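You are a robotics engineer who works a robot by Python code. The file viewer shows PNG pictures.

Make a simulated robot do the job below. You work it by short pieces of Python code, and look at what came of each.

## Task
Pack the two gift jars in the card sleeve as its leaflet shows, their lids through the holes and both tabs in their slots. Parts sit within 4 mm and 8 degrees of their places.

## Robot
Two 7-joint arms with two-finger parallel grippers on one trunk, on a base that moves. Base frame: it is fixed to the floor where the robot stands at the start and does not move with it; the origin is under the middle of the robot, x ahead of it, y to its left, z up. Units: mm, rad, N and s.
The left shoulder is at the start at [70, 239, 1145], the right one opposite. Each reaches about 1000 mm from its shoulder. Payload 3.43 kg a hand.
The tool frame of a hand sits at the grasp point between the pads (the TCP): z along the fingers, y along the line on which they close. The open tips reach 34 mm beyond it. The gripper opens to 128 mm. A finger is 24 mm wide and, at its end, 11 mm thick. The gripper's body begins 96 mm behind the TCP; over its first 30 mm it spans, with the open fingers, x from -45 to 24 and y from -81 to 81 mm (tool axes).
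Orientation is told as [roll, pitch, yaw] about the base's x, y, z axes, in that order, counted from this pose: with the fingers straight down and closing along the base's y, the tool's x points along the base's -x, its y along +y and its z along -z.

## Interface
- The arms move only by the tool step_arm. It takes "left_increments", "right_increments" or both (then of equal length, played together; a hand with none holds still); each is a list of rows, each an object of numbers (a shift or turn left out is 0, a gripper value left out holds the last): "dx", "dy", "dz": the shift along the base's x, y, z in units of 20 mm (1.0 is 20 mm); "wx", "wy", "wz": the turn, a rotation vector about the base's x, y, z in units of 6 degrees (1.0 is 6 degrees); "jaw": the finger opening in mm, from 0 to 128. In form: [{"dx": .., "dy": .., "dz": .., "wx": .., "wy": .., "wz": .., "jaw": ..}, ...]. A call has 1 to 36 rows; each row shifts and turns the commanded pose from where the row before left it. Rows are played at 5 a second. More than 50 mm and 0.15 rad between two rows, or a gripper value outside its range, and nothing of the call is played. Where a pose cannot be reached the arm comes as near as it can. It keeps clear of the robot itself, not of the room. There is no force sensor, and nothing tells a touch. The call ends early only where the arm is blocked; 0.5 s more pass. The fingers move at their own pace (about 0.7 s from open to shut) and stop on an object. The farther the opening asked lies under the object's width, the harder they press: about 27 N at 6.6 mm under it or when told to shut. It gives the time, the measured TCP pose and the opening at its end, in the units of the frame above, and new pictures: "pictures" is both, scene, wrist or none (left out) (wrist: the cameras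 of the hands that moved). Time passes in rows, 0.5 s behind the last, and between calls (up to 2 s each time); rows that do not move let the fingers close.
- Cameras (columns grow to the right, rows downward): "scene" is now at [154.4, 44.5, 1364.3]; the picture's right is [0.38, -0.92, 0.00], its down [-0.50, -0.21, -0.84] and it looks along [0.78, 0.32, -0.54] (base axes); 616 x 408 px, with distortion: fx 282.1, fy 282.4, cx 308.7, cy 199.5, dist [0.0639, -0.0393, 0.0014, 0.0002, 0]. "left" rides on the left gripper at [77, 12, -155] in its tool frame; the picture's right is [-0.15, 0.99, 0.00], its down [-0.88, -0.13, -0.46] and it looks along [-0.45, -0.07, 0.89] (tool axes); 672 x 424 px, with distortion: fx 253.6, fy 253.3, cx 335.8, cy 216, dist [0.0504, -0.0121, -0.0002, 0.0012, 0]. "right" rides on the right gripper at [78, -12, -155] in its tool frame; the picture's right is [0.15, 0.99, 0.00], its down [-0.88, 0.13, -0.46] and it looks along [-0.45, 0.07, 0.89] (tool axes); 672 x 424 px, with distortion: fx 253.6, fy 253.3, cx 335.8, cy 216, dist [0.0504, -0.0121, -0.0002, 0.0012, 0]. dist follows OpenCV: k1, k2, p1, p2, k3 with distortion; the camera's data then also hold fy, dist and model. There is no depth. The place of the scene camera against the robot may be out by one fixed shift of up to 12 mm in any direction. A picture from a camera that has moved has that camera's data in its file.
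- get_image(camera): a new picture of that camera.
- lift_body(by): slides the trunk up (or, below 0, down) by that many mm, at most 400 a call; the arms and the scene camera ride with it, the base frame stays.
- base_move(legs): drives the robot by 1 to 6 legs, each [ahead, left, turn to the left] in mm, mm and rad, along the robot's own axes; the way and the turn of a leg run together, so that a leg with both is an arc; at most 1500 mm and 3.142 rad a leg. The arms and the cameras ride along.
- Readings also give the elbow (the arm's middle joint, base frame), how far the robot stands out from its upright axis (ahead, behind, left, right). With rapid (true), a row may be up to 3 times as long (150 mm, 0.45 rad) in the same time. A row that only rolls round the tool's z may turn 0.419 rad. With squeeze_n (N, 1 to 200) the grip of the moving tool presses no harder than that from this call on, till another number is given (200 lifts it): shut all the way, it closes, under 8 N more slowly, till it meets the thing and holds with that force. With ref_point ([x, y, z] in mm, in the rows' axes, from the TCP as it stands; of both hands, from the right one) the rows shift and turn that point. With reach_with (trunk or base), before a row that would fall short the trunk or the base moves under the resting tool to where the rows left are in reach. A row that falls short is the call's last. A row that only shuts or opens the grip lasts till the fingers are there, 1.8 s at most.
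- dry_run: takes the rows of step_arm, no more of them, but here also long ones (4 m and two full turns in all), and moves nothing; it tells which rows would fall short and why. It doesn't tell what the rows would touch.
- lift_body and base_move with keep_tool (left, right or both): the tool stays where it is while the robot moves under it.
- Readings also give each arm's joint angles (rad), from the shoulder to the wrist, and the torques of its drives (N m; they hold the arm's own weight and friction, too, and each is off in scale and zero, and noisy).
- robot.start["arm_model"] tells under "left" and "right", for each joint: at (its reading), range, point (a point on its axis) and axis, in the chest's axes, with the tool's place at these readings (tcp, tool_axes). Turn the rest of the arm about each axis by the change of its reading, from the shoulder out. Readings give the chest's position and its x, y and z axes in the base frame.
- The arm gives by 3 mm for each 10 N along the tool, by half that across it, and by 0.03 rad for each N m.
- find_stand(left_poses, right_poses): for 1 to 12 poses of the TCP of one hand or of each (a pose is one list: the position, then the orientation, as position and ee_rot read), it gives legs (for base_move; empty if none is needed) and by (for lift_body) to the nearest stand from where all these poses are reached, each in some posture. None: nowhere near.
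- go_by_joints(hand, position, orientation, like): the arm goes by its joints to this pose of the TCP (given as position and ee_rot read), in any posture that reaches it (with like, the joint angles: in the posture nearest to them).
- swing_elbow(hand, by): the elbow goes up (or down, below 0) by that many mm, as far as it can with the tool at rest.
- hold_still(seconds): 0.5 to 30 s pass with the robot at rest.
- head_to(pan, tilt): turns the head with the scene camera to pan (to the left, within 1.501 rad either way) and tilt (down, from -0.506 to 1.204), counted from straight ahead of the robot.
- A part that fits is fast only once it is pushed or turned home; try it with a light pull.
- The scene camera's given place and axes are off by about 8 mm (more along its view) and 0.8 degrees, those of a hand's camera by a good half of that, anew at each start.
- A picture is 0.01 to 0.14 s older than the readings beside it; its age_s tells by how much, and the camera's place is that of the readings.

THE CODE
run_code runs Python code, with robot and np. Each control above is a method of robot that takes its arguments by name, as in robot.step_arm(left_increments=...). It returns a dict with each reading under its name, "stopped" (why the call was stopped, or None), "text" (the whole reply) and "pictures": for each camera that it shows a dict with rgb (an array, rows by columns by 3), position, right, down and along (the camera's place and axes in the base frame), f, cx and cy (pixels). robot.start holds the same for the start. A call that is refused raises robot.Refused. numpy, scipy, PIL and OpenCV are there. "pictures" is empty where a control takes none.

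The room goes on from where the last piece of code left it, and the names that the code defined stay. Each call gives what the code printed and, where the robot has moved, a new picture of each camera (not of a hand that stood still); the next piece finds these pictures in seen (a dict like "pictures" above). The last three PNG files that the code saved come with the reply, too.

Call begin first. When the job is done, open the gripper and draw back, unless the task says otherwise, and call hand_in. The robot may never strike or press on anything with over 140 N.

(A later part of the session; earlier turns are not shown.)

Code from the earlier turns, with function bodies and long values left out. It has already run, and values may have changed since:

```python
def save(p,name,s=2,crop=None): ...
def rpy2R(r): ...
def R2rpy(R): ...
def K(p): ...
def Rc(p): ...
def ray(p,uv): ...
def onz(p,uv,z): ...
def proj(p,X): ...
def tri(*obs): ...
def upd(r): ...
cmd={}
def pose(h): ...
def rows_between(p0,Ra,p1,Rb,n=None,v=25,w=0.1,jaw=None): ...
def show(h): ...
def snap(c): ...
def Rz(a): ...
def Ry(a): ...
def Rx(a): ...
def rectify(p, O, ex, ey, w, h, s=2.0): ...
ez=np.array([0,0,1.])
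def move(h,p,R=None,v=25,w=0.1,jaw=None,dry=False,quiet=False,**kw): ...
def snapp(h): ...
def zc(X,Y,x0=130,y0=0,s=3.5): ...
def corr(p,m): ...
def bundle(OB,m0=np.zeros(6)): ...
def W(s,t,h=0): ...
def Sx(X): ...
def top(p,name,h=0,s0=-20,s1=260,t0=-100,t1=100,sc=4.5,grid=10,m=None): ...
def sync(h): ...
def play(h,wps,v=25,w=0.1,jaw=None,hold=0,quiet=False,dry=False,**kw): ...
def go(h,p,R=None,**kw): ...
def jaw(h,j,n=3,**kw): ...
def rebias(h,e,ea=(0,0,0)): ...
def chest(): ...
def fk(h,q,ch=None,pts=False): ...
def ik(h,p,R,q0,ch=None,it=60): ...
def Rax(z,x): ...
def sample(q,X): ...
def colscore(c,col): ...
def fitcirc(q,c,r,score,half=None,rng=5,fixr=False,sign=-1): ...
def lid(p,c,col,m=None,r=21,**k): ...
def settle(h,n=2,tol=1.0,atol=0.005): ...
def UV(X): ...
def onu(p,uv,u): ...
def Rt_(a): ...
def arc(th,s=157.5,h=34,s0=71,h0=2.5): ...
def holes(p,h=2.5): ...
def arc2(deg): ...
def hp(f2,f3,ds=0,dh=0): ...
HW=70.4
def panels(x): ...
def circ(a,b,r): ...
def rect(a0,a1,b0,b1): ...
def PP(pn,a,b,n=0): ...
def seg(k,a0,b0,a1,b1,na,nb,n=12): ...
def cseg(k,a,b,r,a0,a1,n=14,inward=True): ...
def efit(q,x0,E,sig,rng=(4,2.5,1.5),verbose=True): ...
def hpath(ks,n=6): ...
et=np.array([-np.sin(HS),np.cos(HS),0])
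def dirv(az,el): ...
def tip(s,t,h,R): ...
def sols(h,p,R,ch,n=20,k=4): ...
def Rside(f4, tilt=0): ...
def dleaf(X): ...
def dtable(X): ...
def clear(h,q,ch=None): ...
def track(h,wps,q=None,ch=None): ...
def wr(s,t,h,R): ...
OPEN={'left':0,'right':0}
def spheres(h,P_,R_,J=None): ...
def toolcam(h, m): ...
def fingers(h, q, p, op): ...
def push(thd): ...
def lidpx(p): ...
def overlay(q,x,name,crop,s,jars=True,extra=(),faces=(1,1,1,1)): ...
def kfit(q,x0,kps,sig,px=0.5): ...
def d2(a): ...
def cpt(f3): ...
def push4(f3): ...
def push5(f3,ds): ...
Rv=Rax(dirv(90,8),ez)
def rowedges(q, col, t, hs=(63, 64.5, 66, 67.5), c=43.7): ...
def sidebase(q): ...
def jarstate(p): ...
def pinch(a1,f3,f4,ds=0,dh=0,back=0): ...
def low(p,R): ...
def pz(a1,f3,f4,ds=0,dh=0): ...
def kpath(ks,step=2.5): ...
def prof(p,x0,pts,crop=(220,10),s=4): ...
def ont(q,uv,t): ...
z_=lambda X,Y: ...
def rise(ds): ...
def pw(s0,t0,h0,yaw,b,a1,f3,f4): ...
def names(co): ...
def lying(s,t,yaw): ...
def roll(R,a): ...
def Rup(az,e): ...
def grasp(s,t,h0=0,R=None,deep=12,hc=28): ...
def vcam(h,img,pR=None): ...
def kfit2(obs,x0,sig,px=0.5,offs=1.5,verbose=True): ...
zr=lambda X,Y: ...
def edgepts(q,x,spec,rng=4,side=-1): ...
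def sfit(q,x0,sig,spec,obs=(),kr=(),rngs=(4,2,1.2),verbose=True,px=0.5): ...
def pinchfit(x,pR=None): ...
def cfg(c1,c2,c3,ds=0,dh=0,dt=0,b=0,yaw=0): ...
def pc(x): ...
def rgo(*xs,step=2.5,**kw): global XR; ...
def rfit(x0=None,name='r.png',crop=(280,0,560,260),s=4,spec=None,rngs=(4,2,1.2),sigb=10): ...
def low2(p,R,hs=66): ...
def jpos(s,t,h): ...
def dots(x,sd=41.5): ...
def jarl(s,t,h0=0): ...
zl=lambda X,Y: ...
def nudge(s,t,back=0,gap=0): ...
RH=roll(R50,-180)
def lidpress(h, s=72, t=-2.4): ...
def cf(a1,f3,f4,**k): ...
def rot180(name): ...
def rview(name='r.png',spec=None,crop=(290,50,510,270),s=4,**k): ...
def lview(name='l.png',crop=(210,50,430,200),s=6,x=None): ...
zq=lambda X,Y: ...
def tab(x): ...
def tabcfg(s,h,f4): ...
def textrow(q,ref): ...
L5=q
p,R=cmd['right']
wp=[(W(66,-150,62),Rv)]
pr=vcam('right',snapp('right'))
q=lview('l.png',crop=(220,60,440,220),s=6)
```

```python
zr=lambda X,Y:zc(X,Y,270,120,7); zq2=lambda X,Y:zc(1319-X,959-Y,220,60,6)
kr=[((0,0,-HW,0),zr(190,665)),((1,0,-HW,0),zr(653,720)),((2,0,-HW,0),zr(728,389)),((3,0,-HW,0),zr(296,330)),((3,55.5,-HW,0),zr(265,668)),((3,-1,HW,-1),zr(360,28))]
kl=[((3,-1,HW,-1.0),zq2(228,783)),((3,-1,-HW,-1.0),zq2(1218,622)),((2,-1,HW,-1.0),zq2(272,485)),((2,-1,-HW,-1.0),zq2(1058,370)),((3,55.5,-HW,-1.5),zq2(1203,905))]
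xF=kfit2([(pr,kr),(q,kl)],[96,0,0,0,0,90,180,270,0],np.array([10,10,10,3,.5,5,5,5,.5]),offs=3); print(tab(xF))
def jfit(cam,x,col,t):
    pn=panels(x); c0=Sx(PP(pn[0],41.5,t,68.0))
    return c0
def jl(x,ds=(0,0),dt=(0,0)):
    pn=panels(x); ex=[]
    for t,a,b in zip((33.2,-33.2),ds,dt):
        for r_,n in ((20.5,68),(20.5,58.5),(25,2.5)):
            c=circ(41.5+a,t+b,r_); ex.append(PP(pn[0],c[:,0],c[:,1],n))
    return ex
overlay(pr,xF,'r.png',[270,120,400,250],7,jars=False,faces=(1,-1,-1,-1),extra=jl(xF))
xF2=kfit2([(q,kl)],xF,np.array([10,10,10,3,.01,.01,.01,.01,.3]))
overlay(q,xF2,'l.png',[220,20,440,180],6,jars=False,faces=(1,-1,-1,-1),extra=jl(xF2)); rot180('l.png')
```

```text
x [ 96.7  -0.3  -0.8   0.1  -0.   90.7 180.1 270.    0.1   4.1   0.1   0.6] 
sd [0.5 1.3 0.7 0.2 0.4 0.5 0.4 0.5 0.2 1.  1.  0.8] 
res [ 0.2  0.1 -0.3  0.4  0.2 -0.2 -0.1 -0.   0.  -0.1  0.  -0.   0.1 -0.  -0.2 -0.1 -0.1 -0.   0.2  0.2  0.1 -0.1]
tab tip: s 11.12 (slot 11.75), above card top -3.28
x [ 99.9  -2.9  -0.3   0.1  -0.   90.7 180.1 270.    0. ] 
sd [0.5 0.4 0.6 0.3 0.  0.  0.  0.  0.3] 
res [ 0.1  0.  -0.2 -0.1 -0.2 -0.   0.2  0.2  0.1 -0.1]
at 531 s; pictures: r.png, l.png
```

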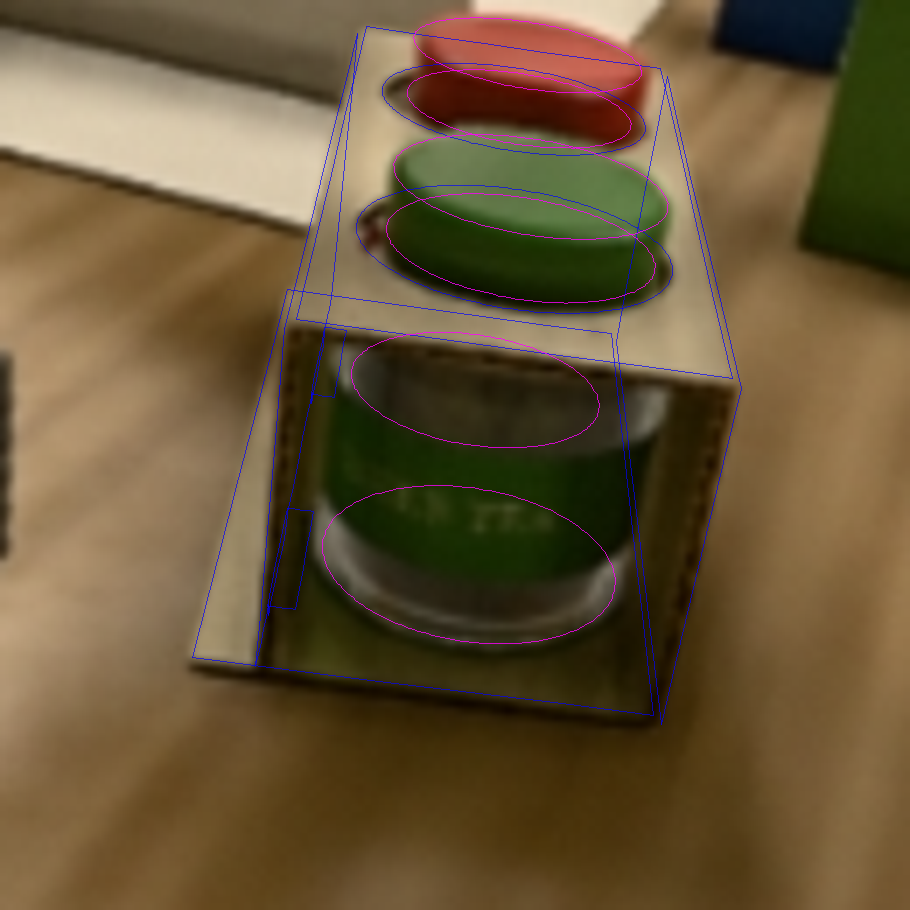

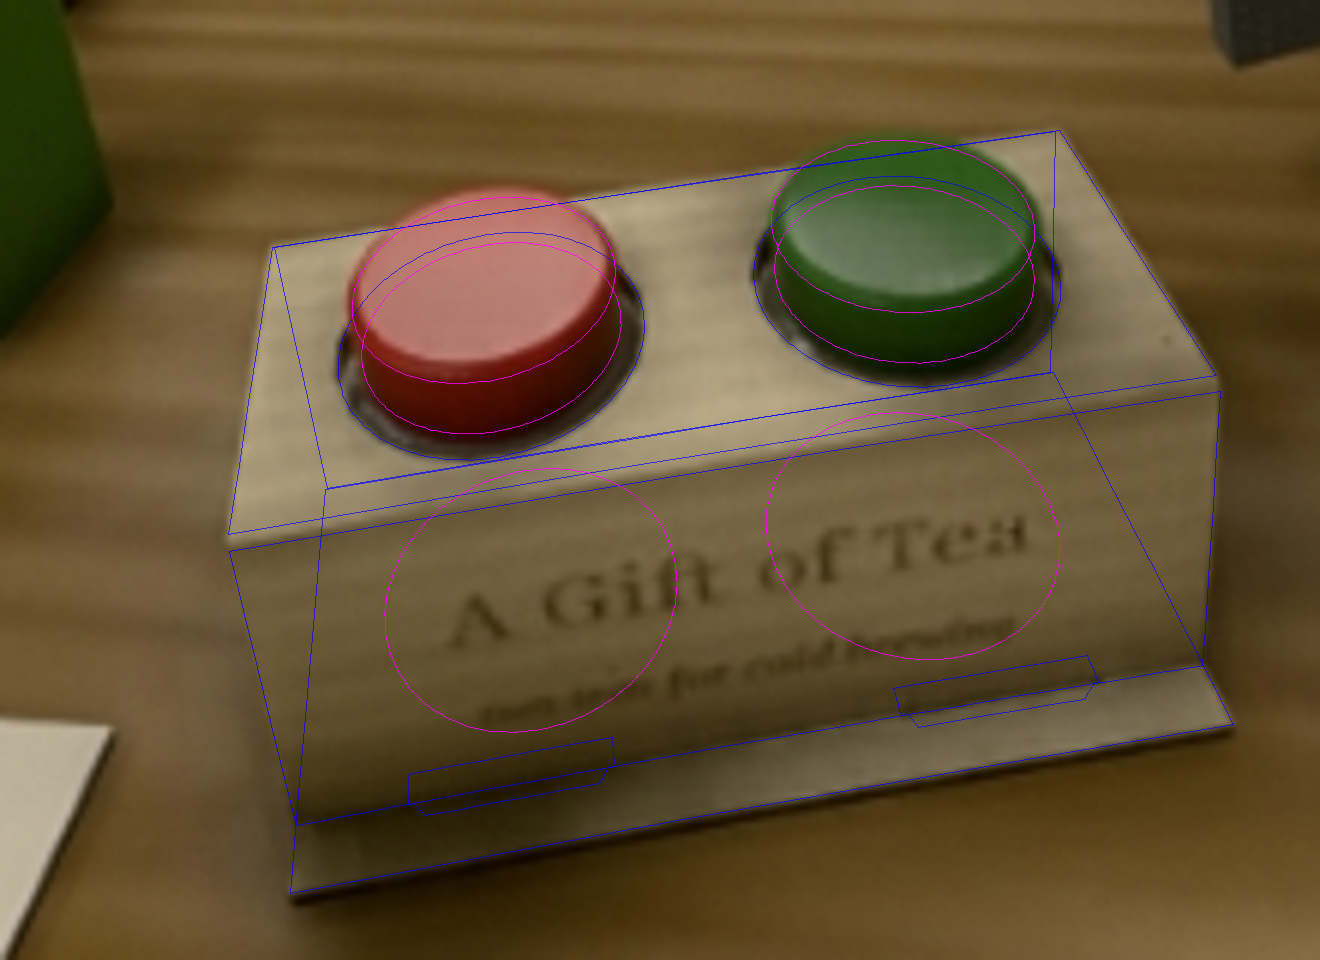

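```python
wl=[(W(-40,-10,200),RH),(W(-120,-20,200),RH)]; wr_=[(W(50,-200,110),Rv),(W(-20,-240,150),Rv)]
track('left',wl); track('right',wr_)
play('left',wl,v=15); jaw('left',128,4)
play('right',wr_,v=15); jaw('right',128,4)
robot.hold_still(seconds=8)
q=lview('l.png',crop=(220,90,440,220),s=5)
save(snap('scene'),'s.png',4,[150,100,430,280])
```

```text
[ 1.73  0.07 -1.33  1.84  1.09 -1.66  1.38] err 0.000 elbow [-251.  315.  310.] wrist [-192.  -10.  381.] leaf/table/wall [ 43. 211. 274.]
[ 1.75  0.06 -1.3   2.06  1.16 -1.79  1.59] err 0.000 elbow [-252.  312.  320.] wrist [-272.  -20.  381.] leaf/table/wall [ 90. 246. 354.]
[ 0.75  1.2  -0.69  1.61 -0.51  1.   -1.36] err 0.000 elbow [-245. -597.  118.] wrist [  50. -434.  143.] leaf/table/wall [268.  48. 130.]
[ 0.58  1.45 -0.6   1.83 -0.29  0.93 -1.46] err 0.000 elbow [-308. -651.  185.] wrist [ -20. -474.  183.] leaf/table/wall [301. 112. 138.]
left sth [-121.305  -20.773  196.3  ] err [-1.305 -0.773 -3.7  ] [0.001 0.004 0.   ] open 54.6 
   q [1.796, 0.059, -1.346, 2.066, 1.18, -1.745, 1.623] tq [23.36, 0.42, 10.33, -0.97, -0.55, -0.27, 0.09]
opening 127.5
right sth [ -16.985 -239.455  150.8  ] err [3.015 0.545 0.8  ] [-0.005 -0.003 -0.002] open 110.5 
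   q [0.553, 1.449, -0.576, 1.82, -0.291, 0.937, -1.457] tq [10.33, 20.51, 10.45, -0.12, 0.93, -0.53, -0.13]
opening 128.1
at 548 s; pictures: scene, right, left, l.png, s.png
```

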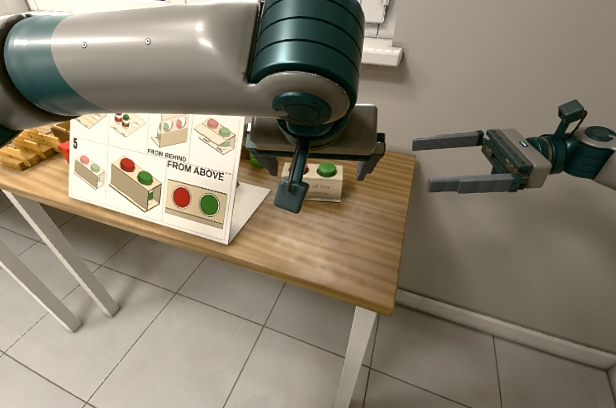

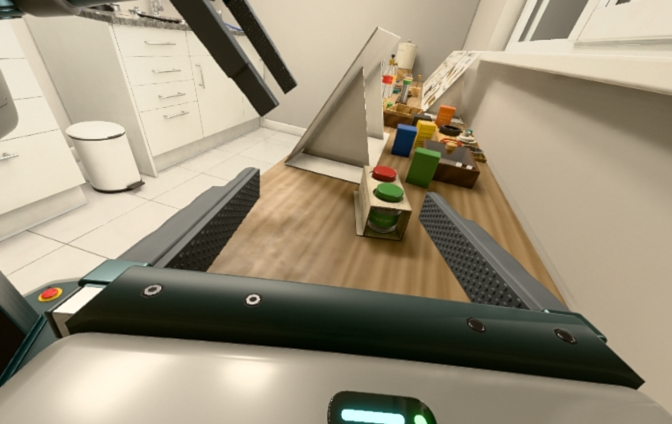

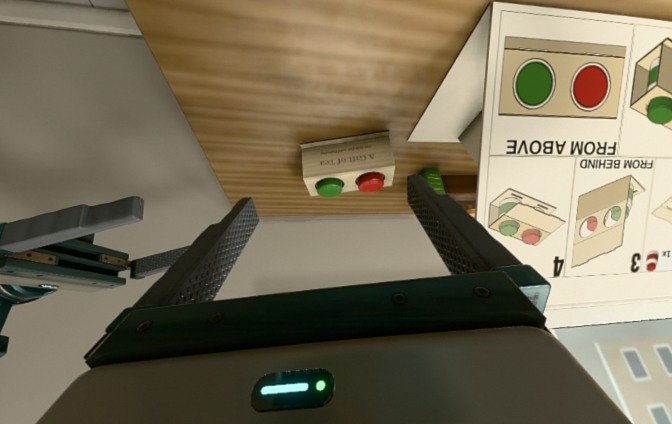

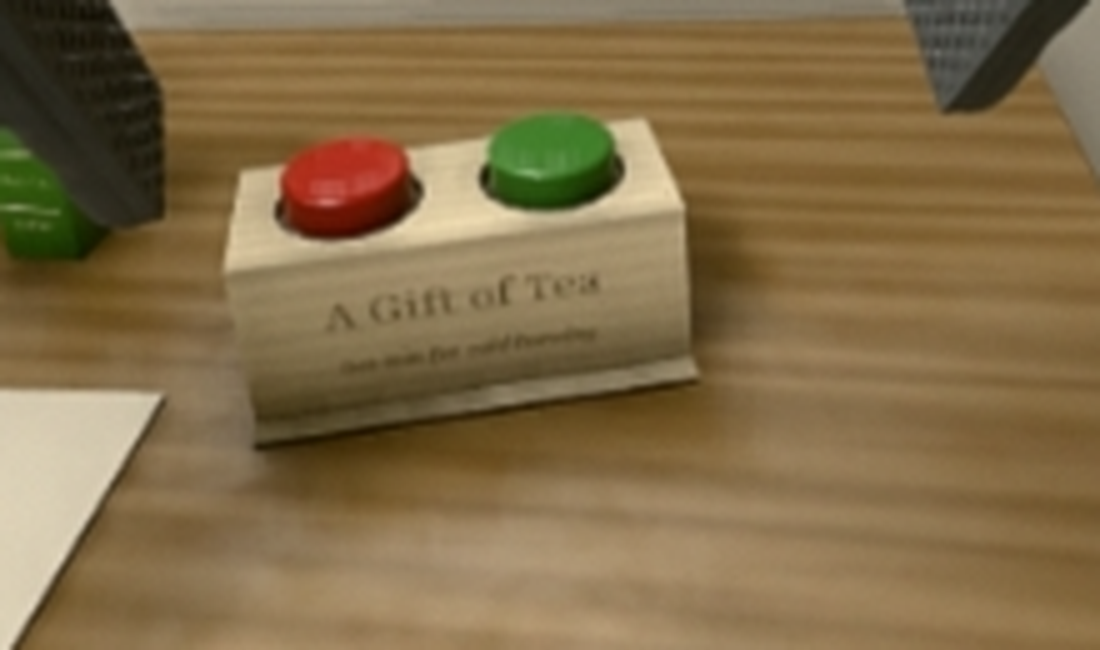

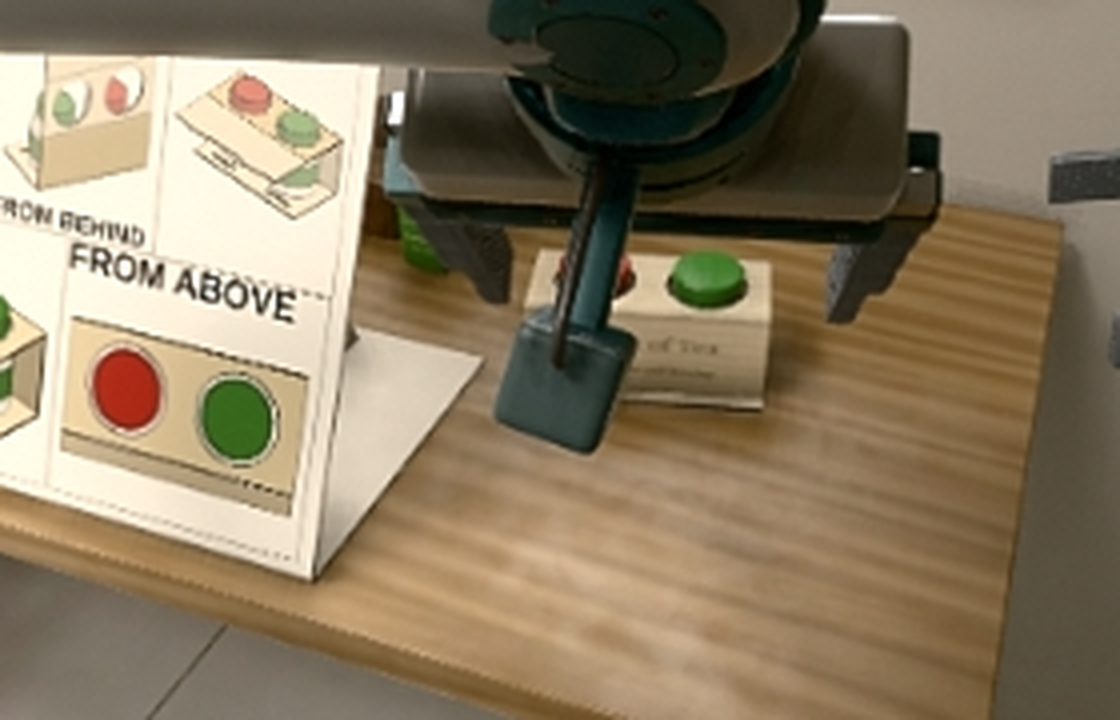

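Request:
hand_in()

```text
Handed in.
```

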